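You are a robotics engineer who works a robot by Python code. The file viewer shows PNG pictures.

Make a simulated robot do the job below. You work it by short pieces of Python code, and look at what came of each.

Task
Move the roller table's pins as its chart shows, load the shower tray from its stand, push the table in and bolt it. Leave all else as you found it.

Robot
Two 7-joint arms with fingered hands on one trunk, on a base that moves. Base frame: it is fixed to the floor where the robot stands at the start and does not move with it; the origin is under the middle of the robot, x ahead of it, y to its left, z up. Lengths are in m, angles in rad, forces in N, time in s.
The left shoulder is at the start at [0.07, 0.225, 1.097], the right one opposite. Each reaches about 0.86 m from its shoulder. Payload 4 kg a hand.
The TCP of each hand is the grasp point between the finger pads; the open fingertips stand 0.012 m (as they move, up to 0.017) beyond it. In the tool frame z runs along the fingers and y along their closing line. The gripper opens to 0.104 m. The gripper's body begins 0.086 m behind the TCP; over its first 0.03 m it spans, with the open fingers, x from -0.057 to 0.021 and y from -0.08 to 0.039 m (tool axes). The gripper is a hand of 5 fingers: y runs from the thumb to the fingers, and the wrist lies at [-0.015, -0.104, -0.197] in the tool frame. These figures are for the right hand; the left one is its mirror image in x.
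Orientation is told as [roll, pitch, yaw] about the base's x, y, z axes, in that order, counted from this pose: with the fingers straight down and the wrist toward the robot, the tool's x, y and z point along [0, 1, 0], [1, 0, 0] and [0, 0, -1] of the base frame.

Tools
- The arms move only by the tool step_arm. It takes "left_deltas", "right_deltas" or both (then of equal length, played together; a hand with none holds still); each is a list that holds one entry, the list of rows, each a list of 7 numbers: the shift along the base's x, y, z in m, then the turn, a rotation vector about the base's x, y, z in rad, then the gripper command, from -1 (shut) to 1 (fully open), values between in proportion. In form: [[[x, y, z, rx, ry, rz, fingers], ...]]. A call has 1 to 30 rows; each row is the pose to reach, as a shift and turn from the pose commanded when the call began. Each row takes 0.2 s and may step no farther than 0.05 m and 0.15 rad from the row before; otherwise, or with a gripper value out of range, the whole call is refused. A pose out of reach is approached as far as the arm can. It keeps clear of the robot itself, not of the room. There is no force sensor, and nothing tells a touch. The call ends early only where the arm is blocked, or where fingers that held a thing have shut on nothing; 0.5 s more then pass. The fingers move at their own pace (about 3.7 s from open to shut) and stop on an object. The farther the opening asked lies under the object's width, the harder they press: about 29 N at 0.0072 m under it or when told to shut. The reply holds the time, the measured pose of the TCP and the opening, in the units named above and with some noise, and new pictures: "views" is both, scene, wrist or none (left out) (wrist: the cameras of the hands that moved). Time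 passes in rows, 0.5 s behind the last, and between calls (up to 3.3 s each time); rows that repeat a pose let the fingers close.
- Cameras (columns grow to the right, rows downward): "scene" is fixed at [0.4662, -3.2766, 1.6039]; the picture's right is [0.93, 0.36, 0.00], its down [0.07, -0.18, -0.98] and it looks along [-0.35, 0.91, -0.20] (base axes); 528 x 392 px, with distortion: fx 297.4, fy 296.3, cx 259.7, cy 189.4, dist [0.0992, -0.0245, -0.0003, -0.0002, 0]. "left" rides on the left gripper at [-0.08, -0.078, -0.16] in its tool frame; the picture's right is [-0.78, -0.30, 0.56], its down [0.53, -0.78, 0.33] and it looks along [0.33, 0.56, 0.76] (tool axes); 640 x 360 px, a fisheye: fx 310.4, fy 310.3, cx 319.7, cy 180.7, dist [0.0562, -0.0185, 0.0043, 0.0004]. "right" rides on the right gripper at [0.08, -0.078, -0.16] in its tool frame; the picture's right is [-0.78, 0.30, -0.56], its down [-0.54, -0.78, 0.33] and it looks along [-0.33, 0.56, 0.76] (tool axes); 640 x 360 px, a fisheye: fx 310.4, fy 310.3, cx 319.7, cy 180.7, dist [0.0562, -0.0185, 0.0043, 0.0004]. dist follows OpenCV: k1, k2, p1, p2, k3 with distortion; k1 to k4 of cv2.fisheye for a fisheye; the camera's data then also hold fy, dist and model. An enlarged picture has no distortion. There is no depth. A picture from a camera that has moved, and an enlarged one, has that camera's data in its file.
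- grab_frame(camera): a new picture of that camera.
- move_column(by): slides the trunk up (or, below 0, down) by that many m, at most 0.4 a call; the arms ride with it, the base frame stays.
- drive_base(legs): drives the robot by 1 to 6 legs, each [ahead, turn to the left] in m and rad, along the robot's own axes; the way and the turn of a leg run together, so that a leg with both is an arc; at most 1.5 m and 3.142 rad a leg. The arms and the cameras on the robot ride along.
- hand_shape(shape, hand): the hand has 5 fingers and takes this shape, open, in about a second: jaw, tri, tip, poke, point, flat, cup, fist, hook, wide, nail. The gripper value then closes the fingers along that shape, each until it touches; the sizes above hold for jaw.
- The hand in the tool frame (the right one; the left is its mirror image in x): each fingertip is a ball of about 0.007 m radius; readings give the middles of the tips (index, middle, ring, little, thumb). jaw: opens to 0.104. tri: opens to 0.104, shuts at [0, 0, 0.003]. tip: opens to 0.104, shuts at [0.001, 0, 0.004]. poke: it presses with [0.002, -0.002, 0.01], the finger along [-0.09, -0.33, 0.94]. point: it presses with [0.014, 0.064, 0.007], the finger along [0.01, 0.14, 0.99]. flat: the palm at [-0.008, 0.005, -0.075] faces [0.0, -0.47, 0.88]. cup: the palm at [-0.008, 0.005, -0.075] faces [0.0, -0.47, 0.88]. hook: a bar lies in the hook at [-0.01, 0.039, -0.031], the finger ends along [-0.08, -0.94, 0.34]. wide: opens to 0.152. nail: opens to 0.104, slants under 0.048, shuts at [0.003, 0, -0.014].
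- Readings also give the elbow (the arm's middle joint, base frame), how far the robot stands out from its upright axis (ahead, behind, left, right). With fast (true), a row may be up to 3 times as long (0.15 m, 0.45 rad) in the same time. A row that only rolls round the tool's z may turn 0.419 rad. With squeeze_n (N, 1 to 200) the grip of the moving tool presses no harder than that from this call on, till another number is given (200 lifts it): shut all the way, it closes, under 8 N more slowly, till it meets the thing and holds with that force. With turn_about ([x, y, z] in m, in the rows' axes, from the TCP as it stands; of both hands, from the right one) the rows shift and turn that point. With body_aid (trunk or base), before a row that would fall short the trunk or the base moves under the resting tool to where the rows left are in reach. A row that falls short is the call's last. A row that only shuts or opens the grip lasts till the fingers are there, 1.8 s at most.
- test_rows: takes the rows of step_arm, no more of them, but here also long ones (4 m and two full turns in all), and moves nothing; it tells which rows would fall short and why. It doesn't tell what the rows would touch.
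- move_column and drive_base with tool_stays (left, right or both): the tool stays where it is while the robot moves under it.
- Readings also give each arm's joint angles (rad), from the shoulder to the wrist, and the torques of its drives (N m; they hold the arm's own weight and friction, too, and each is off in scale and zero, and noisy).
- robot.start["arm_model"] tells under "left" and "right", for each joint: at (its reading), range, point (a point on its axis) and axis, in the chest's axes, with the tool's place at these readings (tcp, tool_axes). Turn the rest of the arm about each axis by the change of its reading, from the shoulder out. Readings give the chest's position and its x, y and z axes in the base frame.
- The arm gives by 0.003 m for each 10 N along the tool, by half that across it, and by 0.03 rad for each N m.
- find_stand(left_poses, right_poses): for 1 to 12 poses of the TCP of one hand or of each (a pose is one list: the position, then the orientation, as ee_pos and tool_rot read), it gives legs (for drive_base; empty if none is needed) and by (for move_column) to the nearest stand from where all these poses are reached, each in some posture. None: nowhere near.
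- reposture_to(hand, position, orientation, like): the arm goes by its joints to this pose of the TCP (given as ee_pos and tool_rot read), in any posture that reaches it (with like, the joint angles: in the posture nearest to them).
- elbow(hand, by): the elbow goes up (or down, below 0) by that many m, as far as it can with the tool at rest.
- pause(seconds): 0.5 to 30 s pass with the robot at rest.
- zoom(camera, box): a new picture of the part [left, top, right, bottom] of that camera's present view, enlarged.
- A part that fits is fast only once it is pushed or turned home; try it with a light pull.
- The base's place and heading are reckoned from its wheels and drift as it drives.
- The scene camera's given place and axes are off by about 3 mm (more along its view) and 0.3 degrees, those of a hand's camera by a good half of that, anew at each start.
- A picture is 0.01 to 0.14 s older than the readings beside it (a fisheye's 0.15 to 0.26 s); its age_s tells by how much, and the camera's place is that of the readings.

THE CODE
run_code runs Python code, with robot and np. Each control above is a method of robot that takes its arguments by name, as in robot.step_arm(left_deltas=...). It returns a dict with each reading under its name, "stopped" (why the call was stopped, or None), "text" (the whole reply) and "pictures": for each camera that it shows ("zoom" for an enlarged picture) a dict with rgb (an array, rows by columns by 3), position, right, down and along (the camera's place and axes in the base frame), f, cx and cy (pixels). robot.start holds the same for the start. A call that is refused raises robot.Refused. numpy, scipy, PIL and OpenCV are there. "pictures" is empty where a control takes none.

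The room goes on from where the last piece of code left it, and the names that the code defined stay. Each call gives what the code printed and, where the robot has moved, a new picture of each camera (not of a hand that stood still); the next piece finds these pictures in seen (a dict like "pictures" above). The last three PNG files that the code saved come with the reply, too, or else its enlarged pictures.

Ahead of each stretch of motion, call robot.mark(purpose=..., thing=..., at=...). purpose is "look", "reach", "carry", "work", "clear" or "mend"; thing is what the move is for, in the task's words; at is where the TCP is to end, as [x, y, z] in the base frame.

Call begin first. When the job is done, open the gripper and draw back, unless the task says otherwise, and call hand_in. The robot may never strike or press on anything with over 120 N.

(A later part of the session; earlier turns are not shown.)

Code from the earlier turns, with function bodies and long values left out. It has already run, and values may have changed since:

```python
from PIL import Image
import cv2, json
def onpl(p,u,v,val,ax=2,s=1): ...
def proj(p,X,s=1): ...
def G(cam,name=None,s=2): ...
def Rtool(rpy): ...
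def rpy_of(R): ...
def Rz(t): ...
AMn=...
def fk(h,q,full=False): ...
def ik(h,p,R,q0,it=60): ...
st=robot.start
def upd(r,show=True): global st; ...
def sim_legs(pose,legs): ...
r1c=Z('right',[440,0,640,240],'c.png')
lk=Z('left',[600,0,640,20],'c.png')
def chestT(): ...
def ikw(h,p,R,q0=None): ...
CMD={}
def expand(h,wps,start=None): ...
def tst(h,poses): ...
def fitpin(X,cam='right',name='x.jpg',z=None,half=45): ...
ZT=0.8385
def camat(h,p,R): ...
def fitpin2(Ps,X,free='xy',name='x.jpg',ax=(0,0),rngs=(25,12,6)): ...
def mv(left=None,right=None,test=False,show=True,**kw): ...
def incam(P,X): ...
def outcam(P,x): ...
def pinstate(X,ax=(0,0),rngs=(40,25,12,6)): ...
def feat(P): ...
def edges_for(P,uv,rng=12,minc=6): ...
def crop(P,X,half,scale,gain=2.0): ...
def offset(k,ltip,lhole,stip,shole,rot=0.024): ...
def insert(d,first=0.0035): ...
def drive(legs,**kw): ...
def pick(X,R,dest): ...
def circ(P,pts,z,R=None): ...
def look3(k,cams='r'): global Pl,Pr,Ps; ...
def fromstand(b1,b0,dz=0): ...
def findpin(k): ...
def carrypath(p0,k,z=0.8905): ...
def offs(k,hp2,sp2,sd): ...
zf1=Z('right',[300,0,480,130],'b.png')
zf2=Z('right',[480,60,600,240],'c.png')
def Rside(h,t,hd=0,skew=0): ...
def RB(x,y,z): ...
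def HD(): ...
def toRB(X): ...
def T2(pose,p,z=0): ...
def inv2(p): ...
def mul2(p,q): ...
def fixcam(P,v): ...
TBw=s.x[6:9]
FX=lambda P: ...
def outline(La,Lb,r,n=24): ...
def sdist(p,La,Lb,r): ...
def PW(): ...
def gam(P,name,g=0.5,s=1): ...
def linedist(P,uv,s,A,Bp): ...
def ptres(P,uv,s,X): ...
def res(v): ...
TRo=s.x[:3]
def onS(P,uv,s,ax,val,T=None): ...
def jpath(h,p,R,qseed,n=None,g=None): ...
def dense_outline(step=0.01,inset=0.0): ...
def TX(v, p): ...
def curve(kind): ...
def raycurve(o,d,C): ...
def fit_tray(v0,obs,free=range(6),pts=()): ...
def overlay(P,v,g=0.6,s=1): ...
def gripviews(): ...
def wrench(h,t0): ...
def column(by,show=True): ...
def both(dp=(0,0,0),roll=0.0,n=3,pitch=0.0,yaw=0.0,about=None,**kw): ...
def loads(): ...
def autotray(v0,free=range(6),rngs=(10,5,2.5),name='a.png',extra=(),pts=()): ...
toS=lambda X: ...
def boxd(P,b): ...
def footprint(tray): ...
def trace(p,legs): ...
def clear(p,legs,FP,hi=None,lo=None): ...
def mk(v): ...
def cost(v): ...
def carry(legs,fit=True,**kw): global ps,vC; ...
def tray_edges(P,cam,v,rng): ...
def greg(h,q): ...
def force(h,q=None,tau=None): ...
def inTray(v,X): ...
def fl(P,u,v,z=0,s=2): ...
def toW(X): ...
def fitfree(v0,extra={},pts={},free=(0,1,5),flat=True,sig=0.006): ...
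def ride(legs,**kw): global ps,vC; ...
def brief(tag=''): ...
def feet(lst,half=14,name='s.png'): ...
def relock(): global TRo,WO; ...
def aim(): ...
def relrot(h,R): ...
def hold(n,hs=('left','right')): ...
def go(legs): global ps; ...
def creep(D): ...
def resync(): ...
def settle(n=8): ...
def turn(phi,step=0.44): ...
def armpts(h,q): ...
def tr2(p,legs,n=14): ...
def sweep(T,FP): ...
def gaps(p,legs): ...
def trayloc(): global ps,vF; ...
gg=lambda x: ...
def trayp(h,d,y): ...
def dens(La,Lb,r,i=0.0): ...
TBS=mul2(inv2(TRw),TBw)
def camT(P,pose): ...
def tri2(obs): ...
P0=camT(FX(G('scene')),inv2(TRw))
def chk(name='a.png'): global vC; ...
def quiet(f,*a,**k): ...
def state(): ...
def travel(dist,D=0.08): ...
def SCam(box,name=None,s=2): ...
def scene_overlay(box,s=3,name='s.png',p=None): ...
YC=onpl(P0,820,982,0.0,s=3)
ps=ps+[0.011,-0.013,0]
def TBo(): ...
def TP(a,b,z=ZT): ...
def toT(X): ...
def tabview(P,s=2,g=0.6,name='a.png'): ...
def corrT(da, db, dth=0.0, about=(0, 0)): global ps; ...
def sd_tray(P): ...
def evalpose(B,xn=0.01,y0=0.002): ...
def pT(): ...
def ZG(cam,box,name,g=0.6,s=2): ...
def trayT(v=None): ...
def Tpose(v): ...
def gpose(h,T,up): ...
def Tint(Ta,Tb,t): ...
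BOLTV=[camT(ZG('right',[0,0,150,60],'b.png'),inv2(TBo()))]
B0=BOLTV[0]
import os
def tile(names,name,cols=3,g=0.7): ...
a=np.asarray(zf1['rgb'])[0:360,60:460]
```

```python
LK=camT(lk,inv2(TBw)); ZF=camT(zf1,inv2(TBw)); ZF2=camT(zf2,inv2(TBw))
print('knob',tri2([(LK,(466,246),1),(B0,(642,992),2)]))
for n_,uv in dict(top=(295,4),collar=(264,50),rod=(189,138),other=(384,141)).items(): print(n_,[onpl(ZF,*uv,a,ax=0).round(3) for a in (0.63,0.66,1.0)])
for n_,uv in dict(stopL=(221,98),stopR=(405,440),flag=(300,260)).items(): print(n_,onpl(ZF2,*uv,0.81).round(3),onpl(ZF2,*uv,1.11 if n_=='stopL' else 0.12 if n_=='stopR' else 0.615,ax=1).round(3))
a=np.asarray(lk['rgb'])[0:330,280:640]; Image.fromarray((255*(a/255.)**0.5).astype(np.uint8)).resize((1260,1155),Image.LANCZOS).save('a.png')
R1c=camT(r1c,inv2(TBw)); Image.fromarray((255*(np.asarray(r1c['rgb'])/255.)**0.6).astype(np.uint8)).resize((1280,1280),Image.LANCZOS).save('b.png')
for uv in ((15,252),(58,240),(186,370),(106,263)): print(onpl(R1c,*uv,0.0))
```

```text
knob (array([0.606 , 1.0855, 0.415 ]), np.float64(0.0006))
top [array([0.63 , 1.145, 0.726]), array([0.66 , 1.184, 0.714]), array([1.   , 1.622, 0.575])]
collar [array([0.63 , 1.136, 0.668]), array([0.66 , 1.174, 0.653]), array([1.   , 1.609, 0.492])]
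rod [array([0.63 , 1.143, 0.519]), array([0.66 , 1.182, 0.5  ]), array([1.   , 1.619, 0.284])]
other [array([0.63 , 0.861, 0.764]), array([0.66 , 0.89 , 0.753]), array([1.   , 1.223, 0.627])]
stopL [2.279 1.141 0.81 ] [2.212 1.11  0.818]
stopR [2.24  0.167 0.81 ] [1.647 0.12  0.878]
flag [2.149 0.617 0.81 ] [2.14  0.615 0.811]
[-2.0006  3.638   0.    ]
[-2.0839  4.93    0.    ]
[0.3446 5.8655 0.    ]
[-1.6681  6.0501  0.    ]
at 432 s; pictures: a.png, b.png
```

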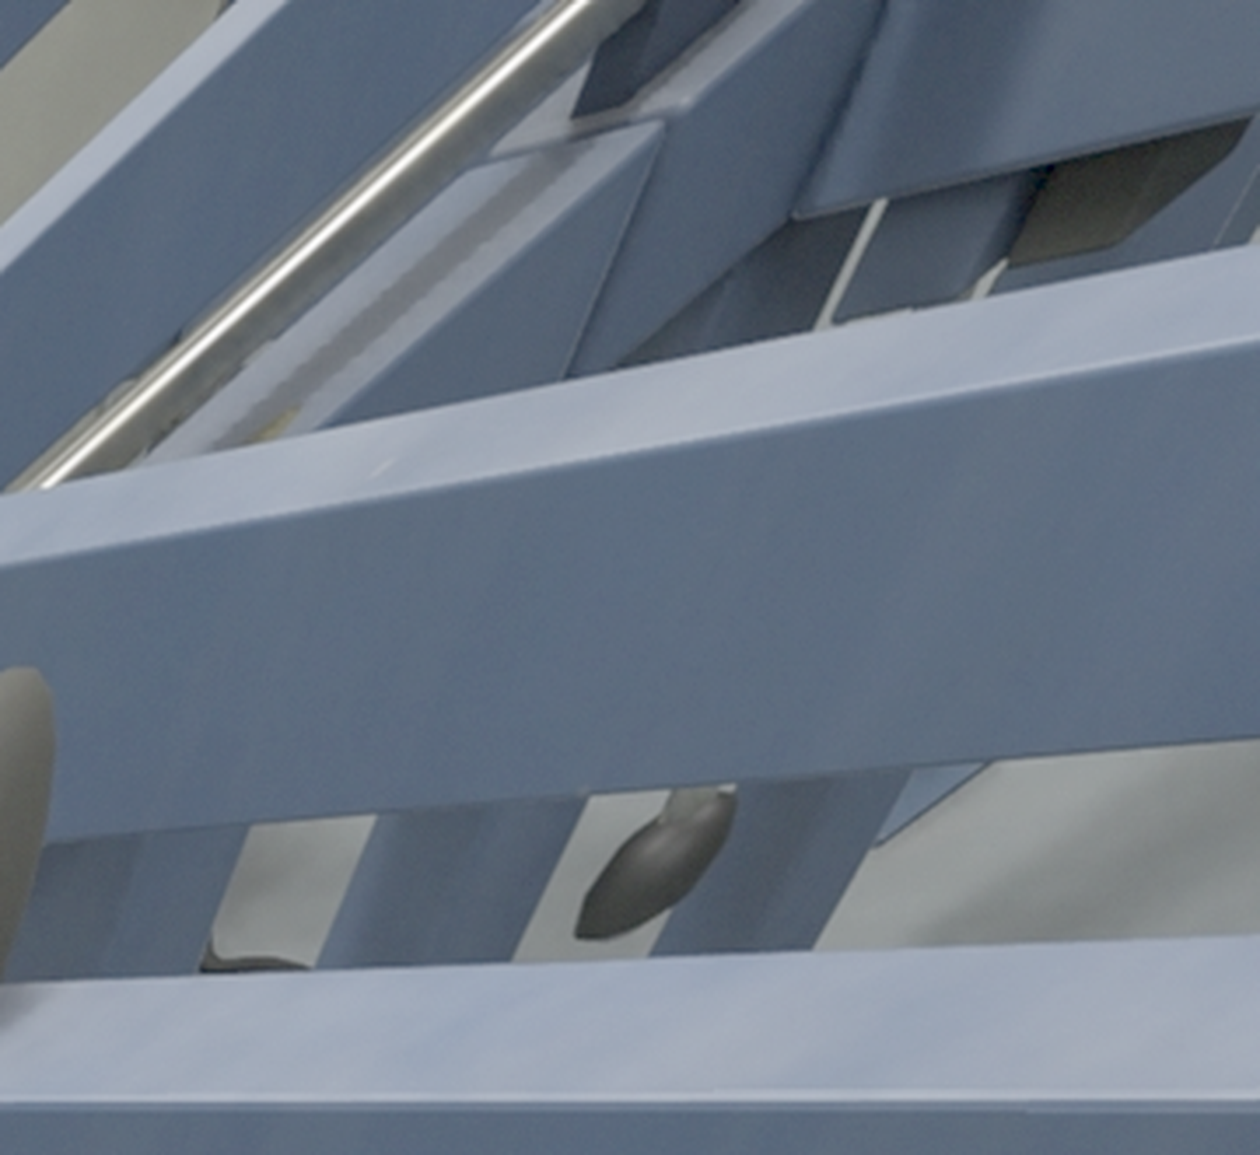

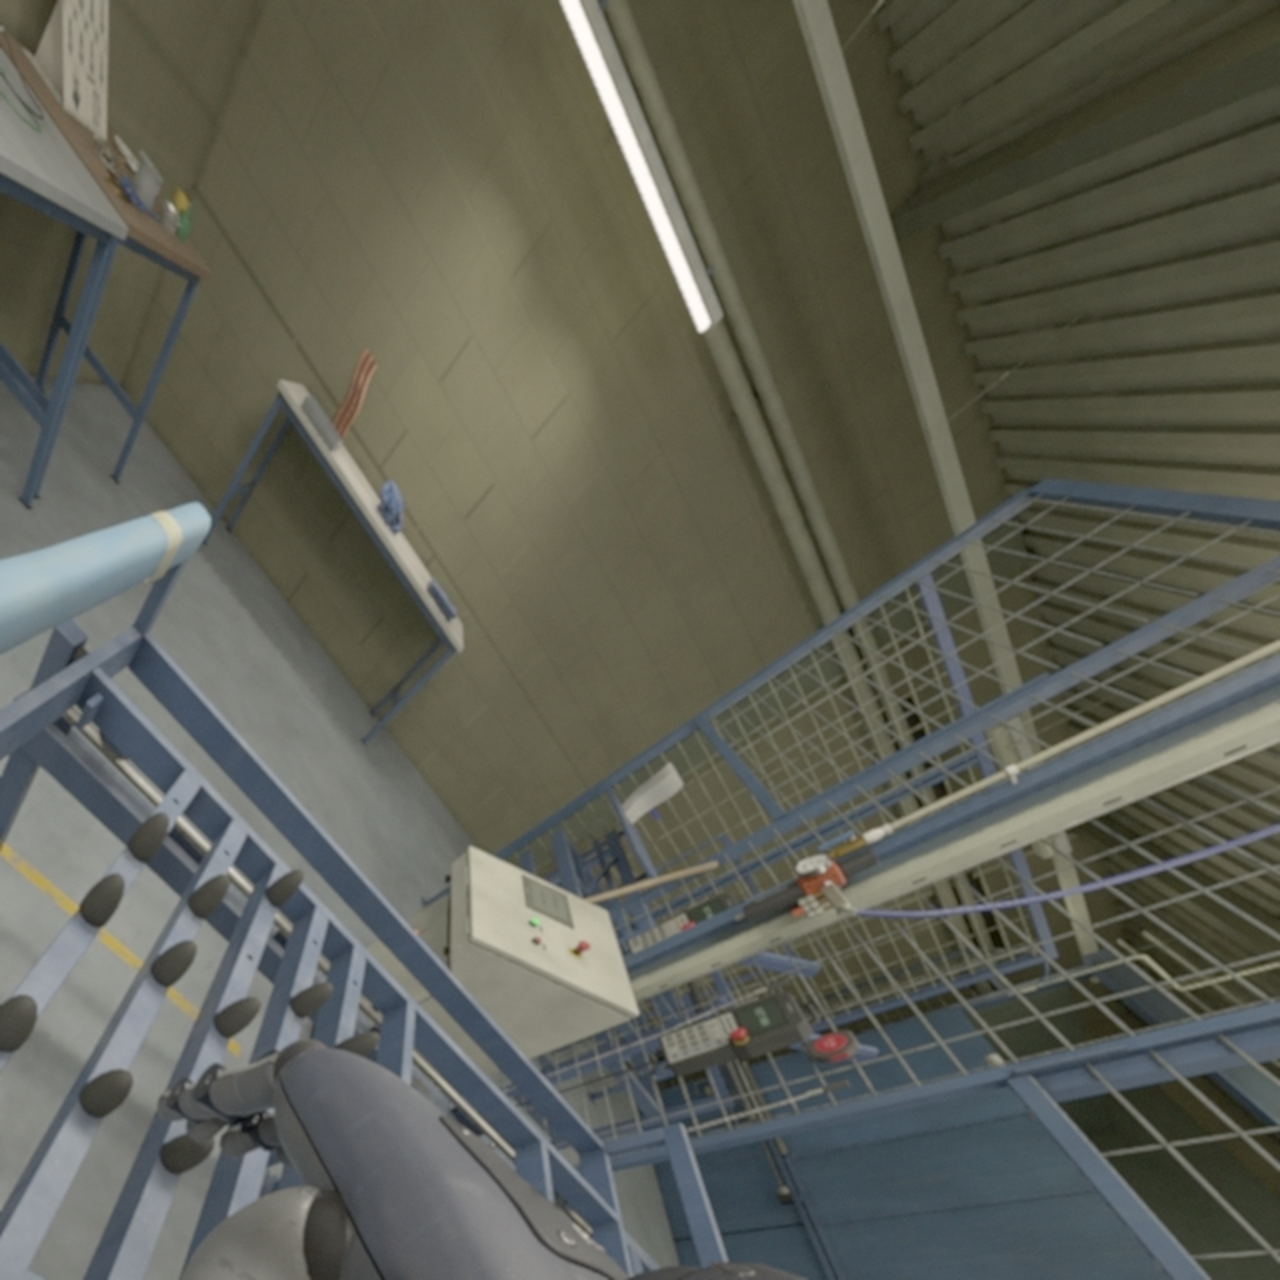

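```python
def free(legs):
    global ps
    p0=ps.copy(); drive(legs); print('odom T',mul2(inv2(TBo()),st['robot x, y, heading']))
    ps=sim_legs(p0,legs) if not st['stopped'] else mul2(inv2(TRo),st['robot x, y, heading']); relock(); print('pT',pT())
    if st['stopped']: raise RuntimeError(st['stopped'])
robot.mark(purpose='clear',thing='shower tray',at=T2(mul2(st['robot x, y, heading'],sim_legs([0,0,0],[[-0.62,0.6]])),[0.167,-0.623],1.033).tolist())
free([[-0.62,0.6]])
def solutions(h,p,R,n=60,seed=0):
    rg=AMn[h]['rg']; rs=np.random.RandomState(seed); out=[]
    for i in range(n):
        q,e,P=ik(h,np.array(p),R,rs.uniform(rg[:,0]+0.1,rg[:,1]-0.1),100)
        if e<1e-3: out.append((np.minimum(q-rg[:,0],rg[:,1]-q).min(),q,P))
    return out
for h,s_ in (('right',-1),('left',1)):
    S_=solutions(h,[0.50,s_*0.27,1.0-1.25],Rtool([0,-1.2,0]))
    for m,q,P in sorted(S_,key=lambda x:abs(abs(x[2][3][1])-0.34)+max(0,x[2][3][2]+0.2))[:8]: print(h,round(m,2),q.round(2),P[3].round(2))
```

```text
stopped None t 436.4 base [-1.3409, -0.7387, -1.385] chest [-1.3376, -0.7386, 1.2501]
left [-0.7779, -0.9778, 1.0581] [0.007, 1.42, 0.473] w 0.0515 q [0.545, 1.901, -1.117, 1.491, 2.735, -1.319, 1.115] el [-0.7979, -0.6686, 1.3335] tau [3.97, 21.25, 4.87, -0.44, 0.73, -0.18, -0.1]
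right [-1.923, -1.0153, 1.0339] [0.012, 1.421, 3.112] w 0.0515 q [-1.155, 1.114, 1.222, 1.012, 2.005, -2.011, 0.934] el [-1.8657, -0.7893, 1.1919] tau [-2.61, 8.98, 4.7, 0.48, 0.66, -0.17, 0.14]
odom T [ 0.1695 -0.7195  1.877 ]
pT [ 0.1707 -0.7174  1.895 ]
right 0.4 [-0.38  0.39 -0.04  2.11 -1.87 -0.28  2.17] [-0.03 -0.35 -0.29]
right 0.4 [-0.38  0.31  0.01  2.11  1.09  0.2  -0.83] [-0.03 -0.33 -0.3 ]
right 0.4 [-0.38  0.27  0.04  2.11  0.94  0.16 -0.7 ] [-0.03 -0.31 -0.3 ]
right 0.4 [-0.38  0.26  0.04  2.11  0.93  0.16 -0.69] [-0.03 -0.31 -0.3 ]
right 0.4 [-0.38  0.25  0.05  2.11  0.84  0.15 -0.61] [-0.03 -0.31 -0.3 ]
right 0.4 [-0.38  0.24  0.05  2.11  0.82  0.14 -0.59] [-0.03 -0.31 -0.3 ]
right 0.05 [-0.38  0.19  0.09  2.11 -2.75 -0.11  2.95] [-0.03 -0.29 -0.31]
right 0.4 [-0.37  0.12  0.13  2.11 -0.26  0.1   0.43] [-0.03 -0.27 -0.31]
left 0.4 [-0.38  0.39 -0.04  2.11 -1.87 -0.28  2.17] [-0.03  0.35 -0.29]
left 0.4 [-0.38  0.31  0.01  2.11  1.09  0.2  -0.83] [-0.03  0.33 -0.3 ]
left 0.4 [-0.38  0.27  0.04  2.11  0.94  0.16 -0.7 ] [-0.03  0.31 -0.3 ]
left 0.4 [-0.38  0.26  0.04  2.11  0.93  0.16 -0.69] [-0.03  0.31 -0.3 ]
left 0.4 [-0.38  0.25  0.05  2.11  0.84  0.15 -0.61] [-0.03  0.31 -0.3 ]
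left 0.4 [-0.38  0.24  0.05  2.11  0.82  0.14 -0.59] [-0.03  0.3  -0.3 ]
left 0.07 [-0.38  0.19  0.09  2.11 -2.73 -0.11  2.93] [-0.03  0.29 -0.31]
left 0.4 [-0.37  0.12  0.13  2.11 -0.25  0.1   0.43] [-0.03  0.27 -0.31]
at 436 s; pictures: scene, right, left
```

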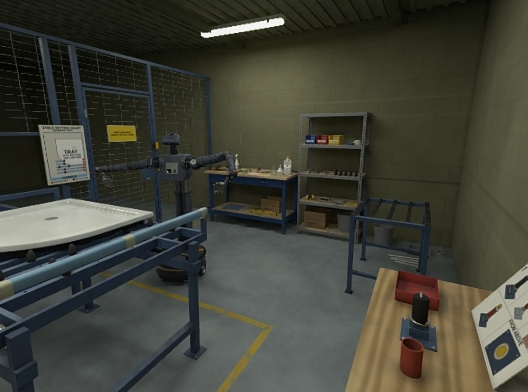

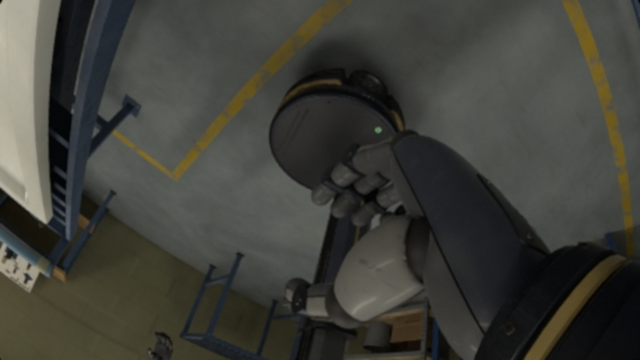

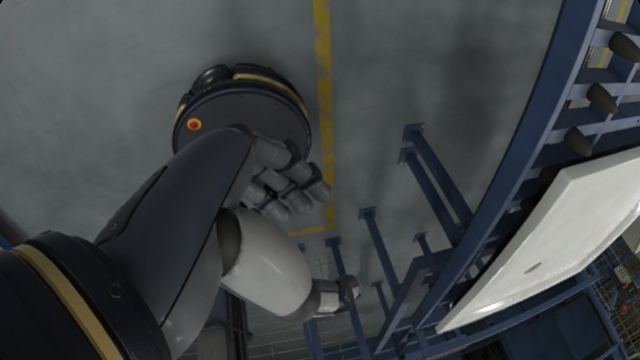

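```python
Rp=Rtool([0,-1.0,0]); QT={}
c,Rc=chestT()
for h,s_ in (('right',-1),('left',1)):
    q0=np.array(st[h+'_joint angles']); S_=solutions(h,[0.48,s_*0.25,1.04-1.25],Rp,120)
    m,q1,P=min(S_,key=lambda x:10*abs(abs(x[2][3][1])-0.35)+10*max(0,x[2][3][2]+0.2)+0.3*np.linalg.norm(x[1]-q0)); QT[h]=q1; print(h,q1.round(2),P[3].round(2))
    for t in np.linspace(0,1,7):
        x,R,P,_=fk(h,q0+(q1-q0)*t,True); print('  ',toT(c+Rc@x).round(2),toT(c+Rc@P[5]).round(2),toT(c+Rc@P[3]).round(2))
```

```text
right [-0.38  0.41 -0.03  2.4  -0.48 -0.45  0.8 ] [-0.02 -0.36 -0.29]
   [ 0.71 -0.36  1.03] [ 0.89 -0.36  1.17] [ 0.68 -0.59  1.19]
   [ 0.71 -0.39  0.91] [ 0.83 -0.36  1.1 ] [ 0.67 -0.62  1.16]
   [ 0.7  -0.38  0.82] [ 0.75 -0.35  1.04] [ 0.66 -0.64  1.11]
   [ 0.65 -0.33  0.77] [ 0.65 -0.35  0.99] [ 0.63 -0.65  1.07]
   [ 0.55 -0.25  0.78] [ 0.53 -0.35  0.98] [ 0.6  -0.65  1.03]
   [ 0.4  -0.18  0.87] [ 0.42 -0.36  1.  ] [ 0.56 -0.64  0.99]
   [ 0.25 -0.18  1.04] [ 0.34 -0.39  1.06] [ 0.51 -0.63  0.96]
left [-0.38  0.41 -0.03  2.4  -0.48 -0.45  0.8 ] [-0.02  0.36 -0.29]
   [-0.42 -0.56  1.06] [-0.56 -0.67  1.19] [-0.36 -0.86  1.33]
   [-0.35 -0.54  0.93] [-0.49 -0.58  1.1 ] [-0.38 -0.82  1.26]
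   [-0.28 -0.5   0.85] [-0.39 -0.52  1.05] [-0.38 -0.8   1.19]
   [-0.22 -0.43  0.82] [-0.3  -0.5   1.02] [-0.36 -0.79  1.11]
   [-0.17 -0.36  0.86] [-0.23 -0.5   1.02] [-0.31 -0.8   1.04]
   [-0.18 -0.32  0.95] [-0.19 -0.52  1.04] [-0.24 -0.82  0.99]
   [-0.22 -0.34  1.04] [-0.17 -0.56  1.06] [-0.16 -0.85  0.96]
at 436 s; pictures: none, as the robot has not moved
```

```python
def simrows(h,wps,q=None,every=4,start=None,fr=toRB):
    q=np.array(st[h+'_joint angles'] if q is None else q); seq=expand(h,wps,start); c,Rc=chestT()
    for i,(p,R,g) in enumerate(seq):
        q,e,P=ikw(h,p,R,q)
        if i%every==0 or i==len(seq)-1 or e>1e-3: print(h,i,q.round(2),round(e,4),'el',fr(c+Rc@P[3]).round(2),'wr',fr(c+Rc@P[5]).round(2))
    return q
WP={h:[(RB(0.49,s_*0.24,1.07),Rz(HD())@Rp,1.0,None)] for h,s_ in (('right',-1),('left',1))}
for h in WP: simrows(h,WP[h]); print(tst(h,[w[:2] for w in WP[h]]))
```

```text
right 0 [-1.13  1.03  1.29  1.21  1.95 -1.93  0.98] 0.0 el [-0.07 -0.51  1.18] wr [ 0.12 -0.76  1.18]
right 4 [-1.07  0.84  1.36  1.84  1.77 -1.58  1.02] 0.0 el [-0.11 -0.48  1.15] wr [ 0.15 -0.63  1.22]
right 8 [-0.99  0.75  1.25  2.29  1.43 -1.24  1.05] 0.0 el [-0.12 -0.46  1.12] wr [ 0.17 -0.5   1.22]
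right 11 [-0.95  0.79  1.03  2.49  0.99 -0.97  1.13] 0.0086 el [-0.1  -0.47  1.11] wr [ 0.19 -0.42  1.2 ]
right 12 [-0.96  0.86  0.93  2.49  0.8  -0.85  1.19] 0.0217 el [-0.09 -0.48  1.12] wr [ 0.21 -0.41  1.18]
right 13 [-0.94  0.93  0.8   2.49  0.55 -0.75  1.3 ] 0.0309 el [-0.07 -0.49  1.13] wr [ 0.22 -0.39  1.17]
right 14 [-0.85  0.98  0.61  2.49  0.24 -0.72  1.42] 0.0356 el [-0.05 -0.5   1.12] wr [ 0.23 -0.37  1.15]
right 15 [-0.7   0.99  0.37  2.49 -0.05 -0.75  1.49] 0.0349 el [-0.03 -0.5   1.1 ] wr [ 0.24 -0.35  1.13]
right 16 [-0.52  0.92  0.15  2.49 -0.25 -0.78  1.43] 0.0286 el [-0.01 -0.49  1.07] wr [ 0.25 -0.32  1.11]
right 17 [-0.39  0.83 -0.    2.49 -0.39 -0.79  1.3 ] 0.0176 el [ 0.   -0.46  1.04] wr [ 0.25 -0.29  1.1 ]
right 18 [-0.31  0.78 -0.12  2.49 -0.51 -0.79  1.21] 0.0032 el [ 0.02 -0.45  1.02] wr [ 0.26 -0.27  1.1 ]
right 19 [-0.23  0.73 -0.21  2.44 -0.64 -0.73  1.16] 0.0 el [ 0.03 -0.44  1.  ] wr [ 0.27 -0.26  1.09]
right hand would fall short: row 1 (row 1: joint 4 at its end (1 is at the shoulder); short by 0.206 m and 1.1 rad; another posture of the arm reaches the last pose; with body_aid the robot looks for a place from which the rows are in reach)
left 0 [ 0.56  1.94 -1.1   1.6   2.68 -1.2   1.1 ] 0.0 el [0.02 0.54 1.34] wr [0.28 0.65 1.2 ]
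left 4 [ 0.55  2.07 -1.    1.98  2.38 -0.71  1.11] 0.0 el [0.01 0.53 1.38] wr [0.28 0.55 1.23]
left 8 [-0.15  2.53 -0.72  2.31  1.88  0.24  1.56] 0.0001 el [0.12 0.43 1.51] wr [0.27 0.45 1.23]
left 12 [-0.36  2.54 -0.48  2.49  2.75  0.79  0.44] 0.0096 el [0.18 0.42 1.5 ] wr [0.26 0.37 1.2 ]
left 13 [-0.45  2.54 -0.4   2.49  2.78  0.95  0.34] 0.018 el [0.2  0.42 1.48] wr [0.27 0.35 1.19]
left 14 [-0.56  2.54 -0.32  2.49  2.8   1.11  0.24] 0.0234 el [0.23 0.42 1.47] wr [0.27 0.34 1.17]
left 15 [-0.68  2.54 -0.22  2.49  2.81  1.29  0.13] 0.0253 el [0.26 0.42 1.45] wr [0.27 0.32 1.15]
left 16 [-0.79  2.54 -0.13  2.49  2.82  1.47 -0.  ] 0.0234 el [0.28 0.42 1.43] wr [0.27 0.3  1.14]
left 17 [-0.9   2.54 -0.04  2.49  2.8   1.62 -0.14] 0.0179 el [0.3  0.41 1.4 ] wr [0.27 0.29 1.12]
left 18 [-0.98  2.54  0.04  2.49  2.77  1.74 -0.29] 0.0095 el [0.31 0.41 1.38] wr [0.26 0.27 1.11]
left 20 [-1.13  2.55  0.16  2.45  2.64  1.89 -0.58] 0.0 el [0.33 0.41 1.35] wr [0.27 0.25 1.09]
left hand would fall short: row 1 (row 1: joint 4 at its end (1 is at the shoulder); short by 0.122 m and 1.065 rad; another posture of the arm reaches the last pose; with body_aid the robot looks for a place from which the rows are in reach)
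at 436 s; pictures: scene
```

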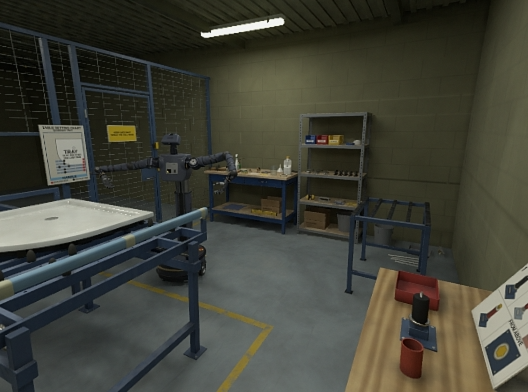

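```python
free([[-0.2,0.5]])
robot.mark(purpose='reach',thing="roller table's handle",at=TP(-0.66,1.21,1.0).tolist())
for h,s_ in (('right',-1),('left',1)):
    p=RB(0.48,s_*0.25,1.03); R=Rz(HD())@Rp
    try:
        r=robot.reposture_to(hand=h,position=p.tolist(),orientation=[float(x) for x in rpy_of(R)],like=QT[h].tolist()); upd(r,False); CMD[h]=(p,R,CMD[h][2])
        print(h,r['time'],r['stopped'],toRB(r[h+'_ee_pos']),r[h+'_joint angles'],toRB(r[h+'_elbow']))
    except robot.Refused as e: print(h,'refused',e)
print(st['stands out'],st['chest position'])
```

```text
stopped None t 438.9 base [-1.4256, -0.5597, -0.899] chest [-1.4223, -0.5588, 1.25]
left [-0.815, -0.5066, 1.057] [0.007, 1.421, 0.967] w 0.0515 q [0.545, 1.901, -1.117, 1.491, 2.735, -1.319, 1.115] el [-0.9804, -0.2405, 1.3318] tau [3.84, 20.9, 5.07, -0.35, 0.72, -0.14, -0.05]
right [-1.8045, -1.0811, 1.0341] [0.012, 1.421, -2.68] w 0.0515 q [-1.155, 1.112, 1.223, 1.012, 2.004, -2.011, 0.935] el [-1.8616, -0.8563, 1.1908] tau [-2.76, 8.61, 4.53, 0.62, 0.68, -0.13, 0.15]
odom T [ 0.2793 -0.883   2.381 ]
pT [ 0.2782 -0.8836  2.395 ]
right 443.3 None [ 0.4797 -0.2507  1.0319] [-0.202, 1.035, -0.478, 2.379, -0.977, -0.913, 1.67] [ 0.0575 -0.5031  1.0724]
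left 448.9 None [0.4797 0.2496 1.0306] [-0.082, 1.065, -0.621, 2.372, -0.979, -0.976, 1.689] [0.0713 0.5088 1.0766]
[0.511, 0.27, 0.585, 0.582] [-1.4225, -0.5586, 1.2489]
at 449 s; pictures: scene, right, left
```

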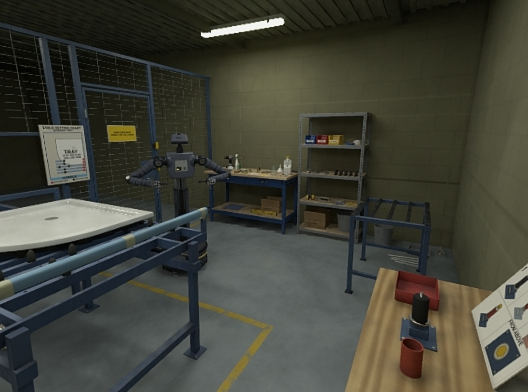

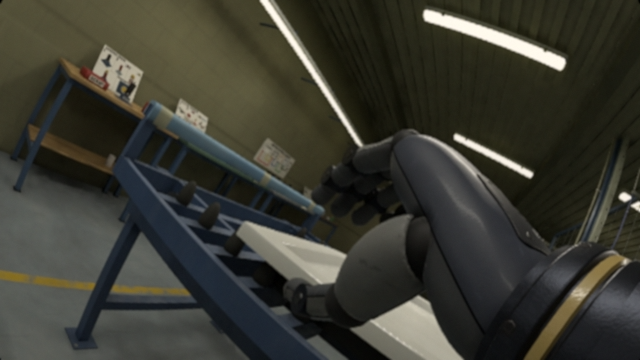

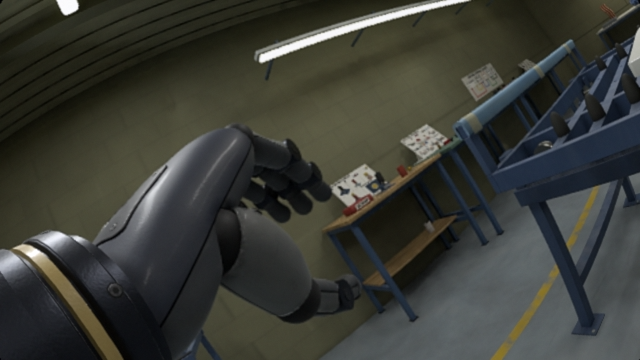

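```python
for h in ('right','left'):
    r=robot.elbow(hand=h,by=-0.10); upd(r,False); print(h,r['time'],r['stopped'],toRB(r[h+'_ee_pos']),r[h+'_joint angles'],toRB(r[h+'_elbow']),{k:v for k,v in r.items() if k not in robot.start and 'allow a turn' not in k})
print(st['stands out'])
Pl=ZG('left',[310,100,620,345],'a.png',g=0.7)
```

```text
right 450.2 None [ 0.4799 -0.249   1.0302] [-0.4, 0.529, -0.077, 2.375, -0.709, -0.485, 1.098] [-0.0209 -0.3872  0.9782] {}
left 451.7 None [0.4805 0.2506 1.0302] [-0.365, 0.585, -0.15, 2.37, -0.785, -0.543, 1.19] [-0.0115  0.4074  0.9837] {}
[0.511, 0.27, 0.479, 0.463]
at 452 s; pictures: scene, a.png
```

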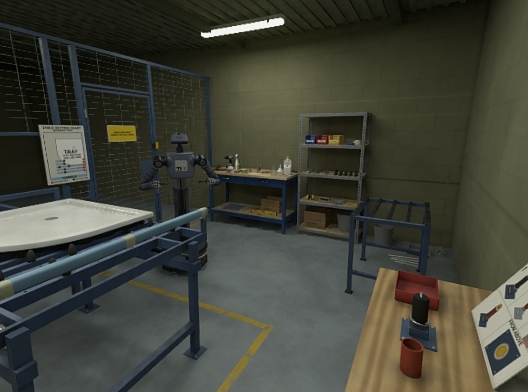

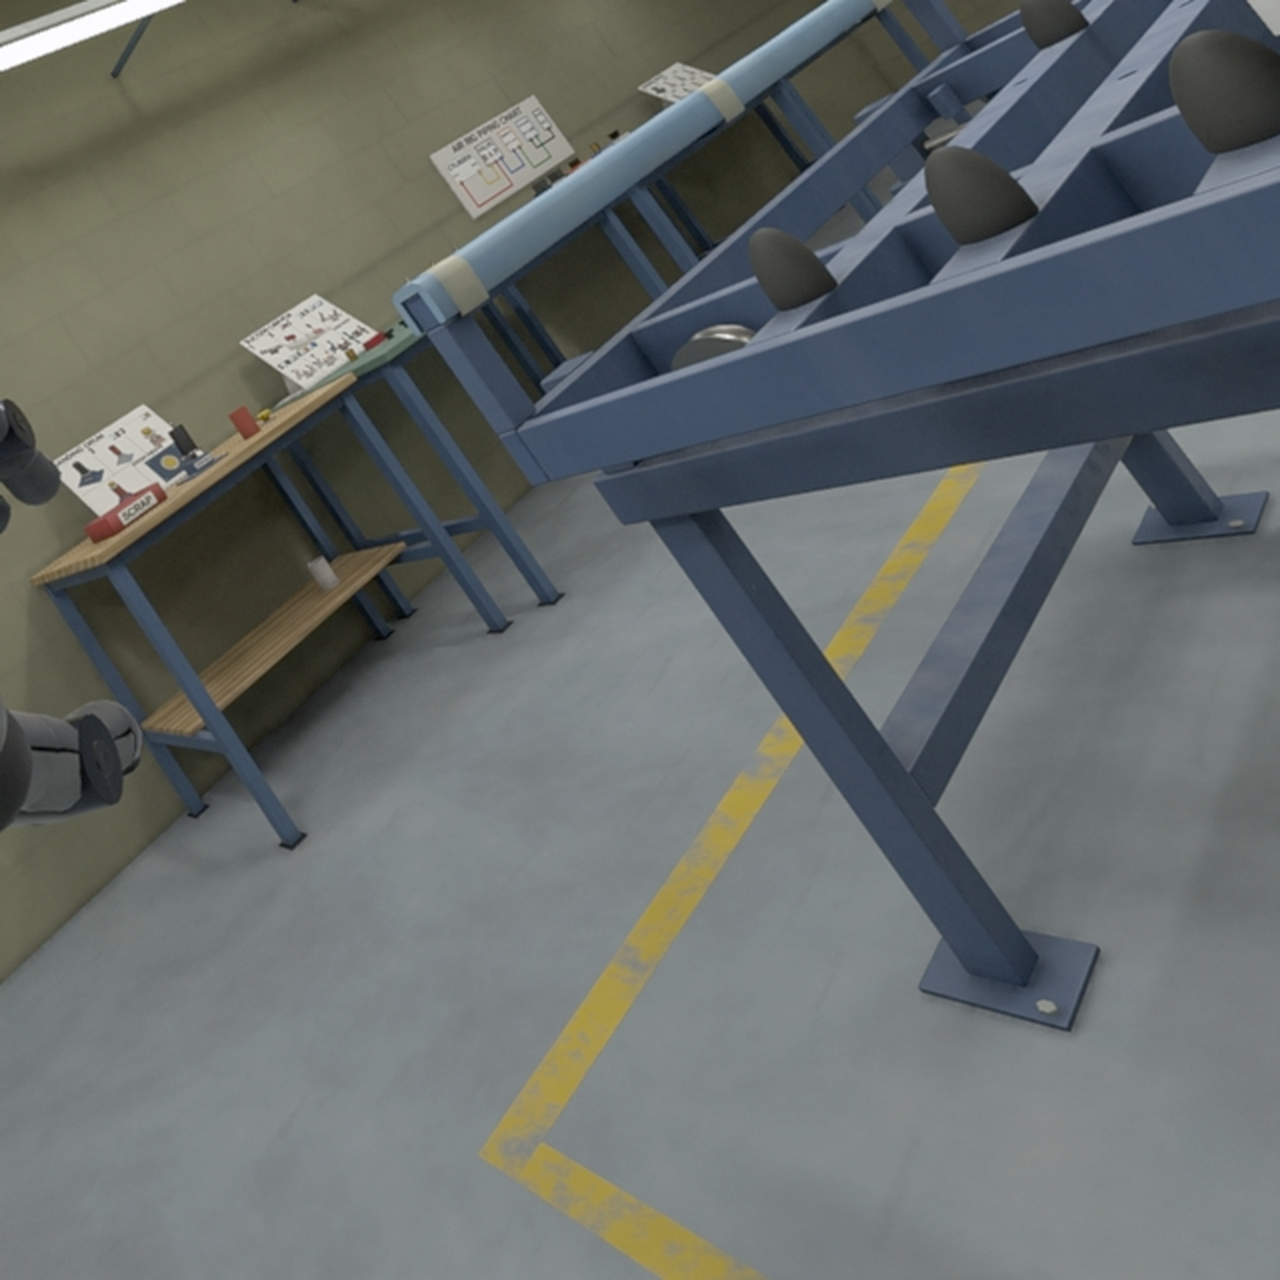

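```python
for n_,uv in dict(legR=(1008,975),legL=(1200,517),yc=(479,1157),w1=(293,841),w2=(499,626),g1=(551,598)).items(): print(n_,toT(onpl(Pl,*uv,0.005,s=2)).round(3))
print(T2(inv2(TBS),YC[:2]))
print('wood corner',tri2([(camT(P0,inv2(TBS)),(1140,803),3),(camT(Pl,inv2(TBo())),(105,557),2)]))
for z in (0.85,0.9,0.95): print(z,toT(onpl(Pl,392,355,z,s=2)).round(3))
```

```text
legR [-0.719  0.13   0.005]
legL [-0.715  1.121  0.005]
yc [-1.107 -0.37   0.005]
w1 [-1.94   0.022  0.005]
w2 [-1.944  0.944  0.005]
g1 [-1.851  1.075  0.005]
[-1.1132 -0.3818  0.    ]
wood corner (array([-1.902 , -0.007 ,  0.8548]), np.float64(0.0177))
0.85 [-1.691  0.933  0.85 ]
0.9 [-1.287  0.504  0.9  ]
0.95 [-0.884  0.075  0.95 ]
at 452 s; pictures: none, as the robot has not moved
```

```python
corrT(0.008,0.008,0,about=(-0.9,0))
free([[0.2,np.pi-pT()[2]],[0.755,0],[0.6*np.pi/2,-np.pi/2]])
Pl=G('left'); Pr=G('right')
def lines(P,segs,name,s=2,g=0.7):
    im=tabview(P,s,g,None)
    for A,B in segs:
        X=np.array([TP(*(np.array(A)+(np.array(B)-A)*t)) for t in np.linspace(0,1,60)]); X=X[(X-P['position'])@P['along']>0.03]
        if len(X):
            for u in proj(P,X,s):
                if np.abs(u).max()<1e4: cv2.circle(im,tuple(int(x) for x in u.round()),1,(255,0,255),-1)
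    Image.fromarray(im).save(name)
SEG=[((-0.70,-0.085,1.03),(-0.70,1.32,1.03)),((-0.70,-0.085,0.97),(-0.70,1.32,0.97)),((-0.727,1.113,0),(-0.727,1.113,0.85)),((-1.113,-0.38,0),(-1.113,1.62,0)),((-1.859,1.067,0),(-1.859,1.067,0.84))]
lines(Pl,SEG,'a.png'); lines(Pr,SEG,'b.png')
```

```text
robot in table frame [ 0.2702 -0.8916  2.395 ]
stopped None t 463.0 base [-0.0061, -1.4667, -1.694] chest [-0.0042, -1.4639, 1.2513]
left [0.1822, -1.9694, 1.0305] [-0.003, -1.002, -1.69] w 0.0515 q [-0.365, 0.585, -0.15, 2.368, -0.787, -0.541, 1.19] el [0.3951, -1.5022, 0.9846] tau [4.31, 6.89, 2.52, 6.17, -0.65, 0.44, -0.01]
right [-0.3151, -1.9086, 1.0296] [0.003, -1.003, -1.696] w 0.0515 q [-0.401, 0.527, -0.077, 2.375, -0.712, -0.482, 1.1] el [-0.3916, -1.3966, 0.9791] tau [1.68, 6.06, 2.18, 6.25, -0.32, 0.77, 0.15]
EXTRA {'cut short': 'leg 3'}
odom T [-1.2705 -0.2106  1.6   ]
pT [-1.2668 -0.2203  1.5708]
at 463 s; pictures: scene, right, left, a.png, b.png
```

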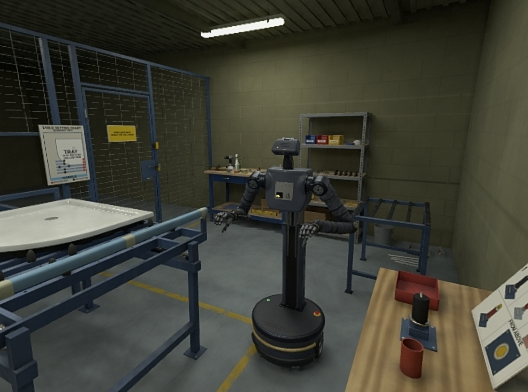

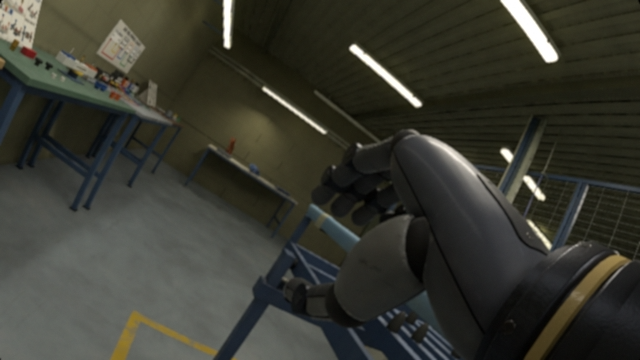

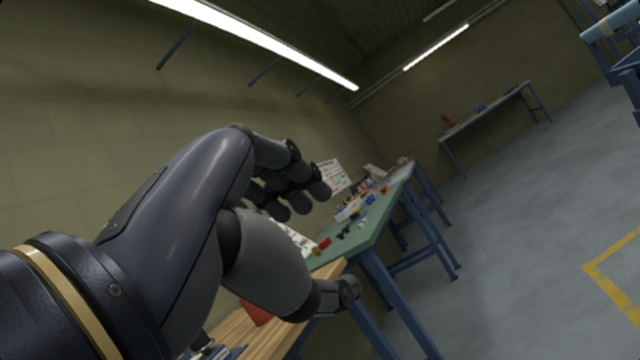

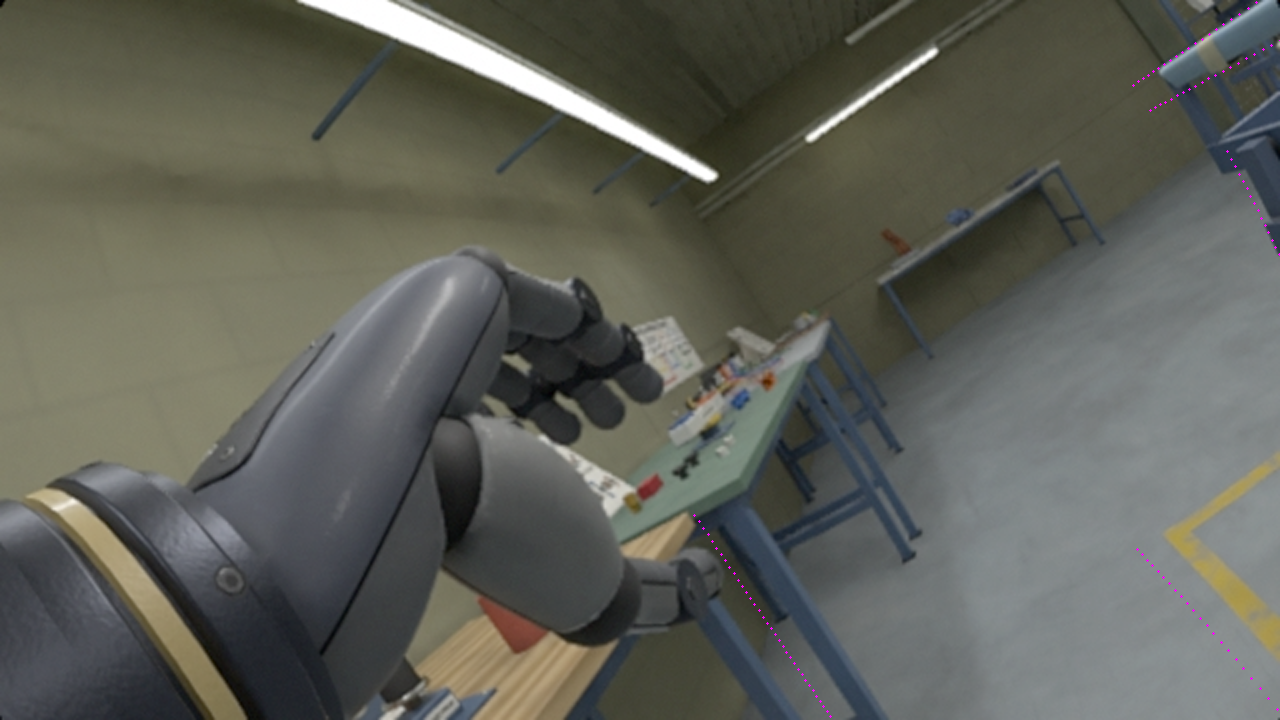

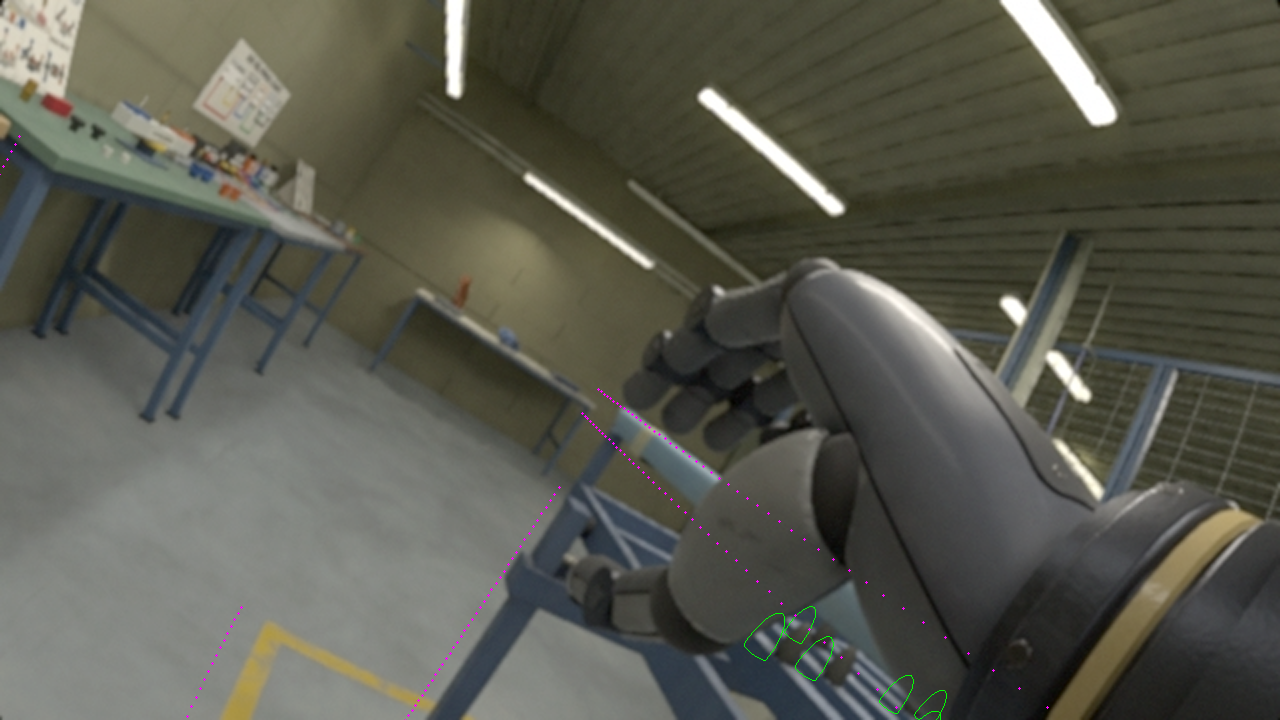

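```python
Y=[toT(onpl(P,*uv,0.0,s=2)) for P,uv in ((Pl,(1166,533)),(Pl,(1275,651)),(Pr,(267,622)),(Pr,(222,717)))]; print(np.round(Y,3))
X,e=tri2([(Pl,(1160,70),2),(Pr,(622,406),2)]); print('handle end',toT(X),e)
X2,e=tri2([(Pl,(746,477),2),(Pr,(57,158),2)]); print('green corner',toT(X2),e)
print('green far leg',toT(onpl(Pl,908,557,0.0,s=2)),toT(onpl(Pr,147,417,0.0,s=2)))
Pz=SCam([240,285,340,375],'s.png',2); PzT=camT(Pz,inv2(TBS))
```

```text
[[-1.023  1.608  0.   ]
 [-1.043  1.033  0.   ]
 [-1.031  1.616  0.   ]
 [-1.044  1.195  0.   ]]
handle end [-0.6512  1.2757  1.0262] 0.0031
green corner [-1.7272  1.0164  0.8628] 0.0007
green far leg [-1.7693  2.3375  0.    ] [-1.7733  2.3433  0.    ]
at 463 s; pictures: s.png
```

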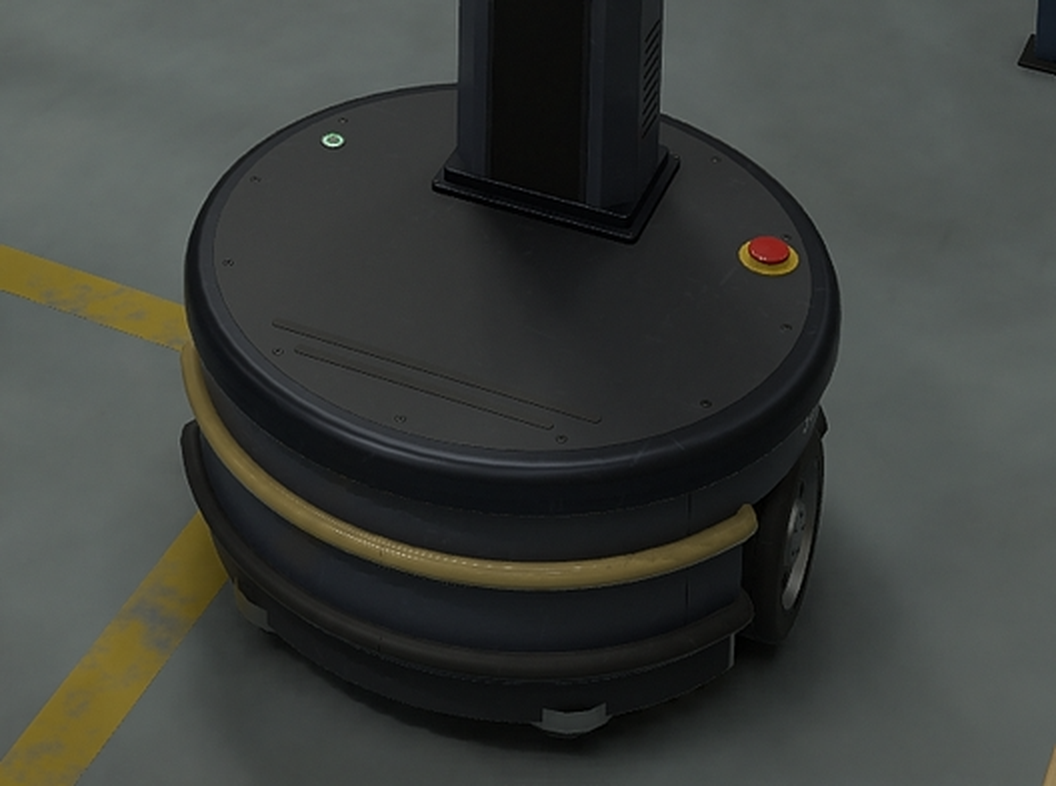

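```python
corrT(0.065,0.0,-0.033,about=(-1.113,1.1))
def arcto(x,y):
    d=mul2(inv2(pT()),[x,y,0]); t=2*np.arctan2(d[1],d[0]); L=np.hypot(d[0],d[1])/np.sinc(t/2/np.pi); return [L,t]
l=arcto(-1.295,1.60); print(l)
free([[l[0]/2,l[1]/2],[l[0]/2,l[1]/2],[0,-0.85]])
Pl=G('left'); Pr=G('right')
SEG=[((-0.715,-0.085,1.03),(-0.715,1.32,1.03)),((-0.715,-0.085,0.97),(-0.715,1.32,0.97)),((-0.727,1.113,0),(-0.727,1.113,0.85)),((-1.113,1.616,0),(0.3,1.616,0)),((-0.68,1.317,ZT),(1.09,1.317,ZT)),((0.475,1.113,0),(0.475,1.113,0.6)),((0.63,1.113,0),(0.63,1.113,0.6))]
lines(Pl,SEG,'a.png'); lines(Pr,SEG,'b.png')
```

```text
robot in table frame [-1.2881 -0.2268  1.6038]
[np.float64(1.8271160096852381), np.float64(-0.05841314163248621)]
stopped None t 474.5 base [-0.2916, -3.23, -2.614] chest [-0.2914, -3.2295, 1.2507]
left [-0.5825, -3.6847, 1.0294] [-0.004, -1.003, -2.616] w 0.0515 q [-0.367, 0.583, -0.148, 2.37, -0.787, -0.539, 1.19] el [-0.0802, -3.5721, 0.9852] tau [3.2, 7.93, 2.5, 6.55, -0.66, 0.4, -0.01]
right [-0.8318, -3.2504, 1.029] [0.003, -1.003, -2.622] w 0.0515 q [-0.405, 0.525, -0.075, 2.374, -0.714, -0.48, 1.1] el [-0.4663, -2.8836, 0.9788] tau [1.78, 5.56, 2.14, 6.54, -0.29, 0.7, 0.13]
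odom T [-1.2804  1.5594  0.6838]
pT [-1.295   1.6     0.6954]
at 475 s; pictures: scene, right, left, a.png, b.png
```

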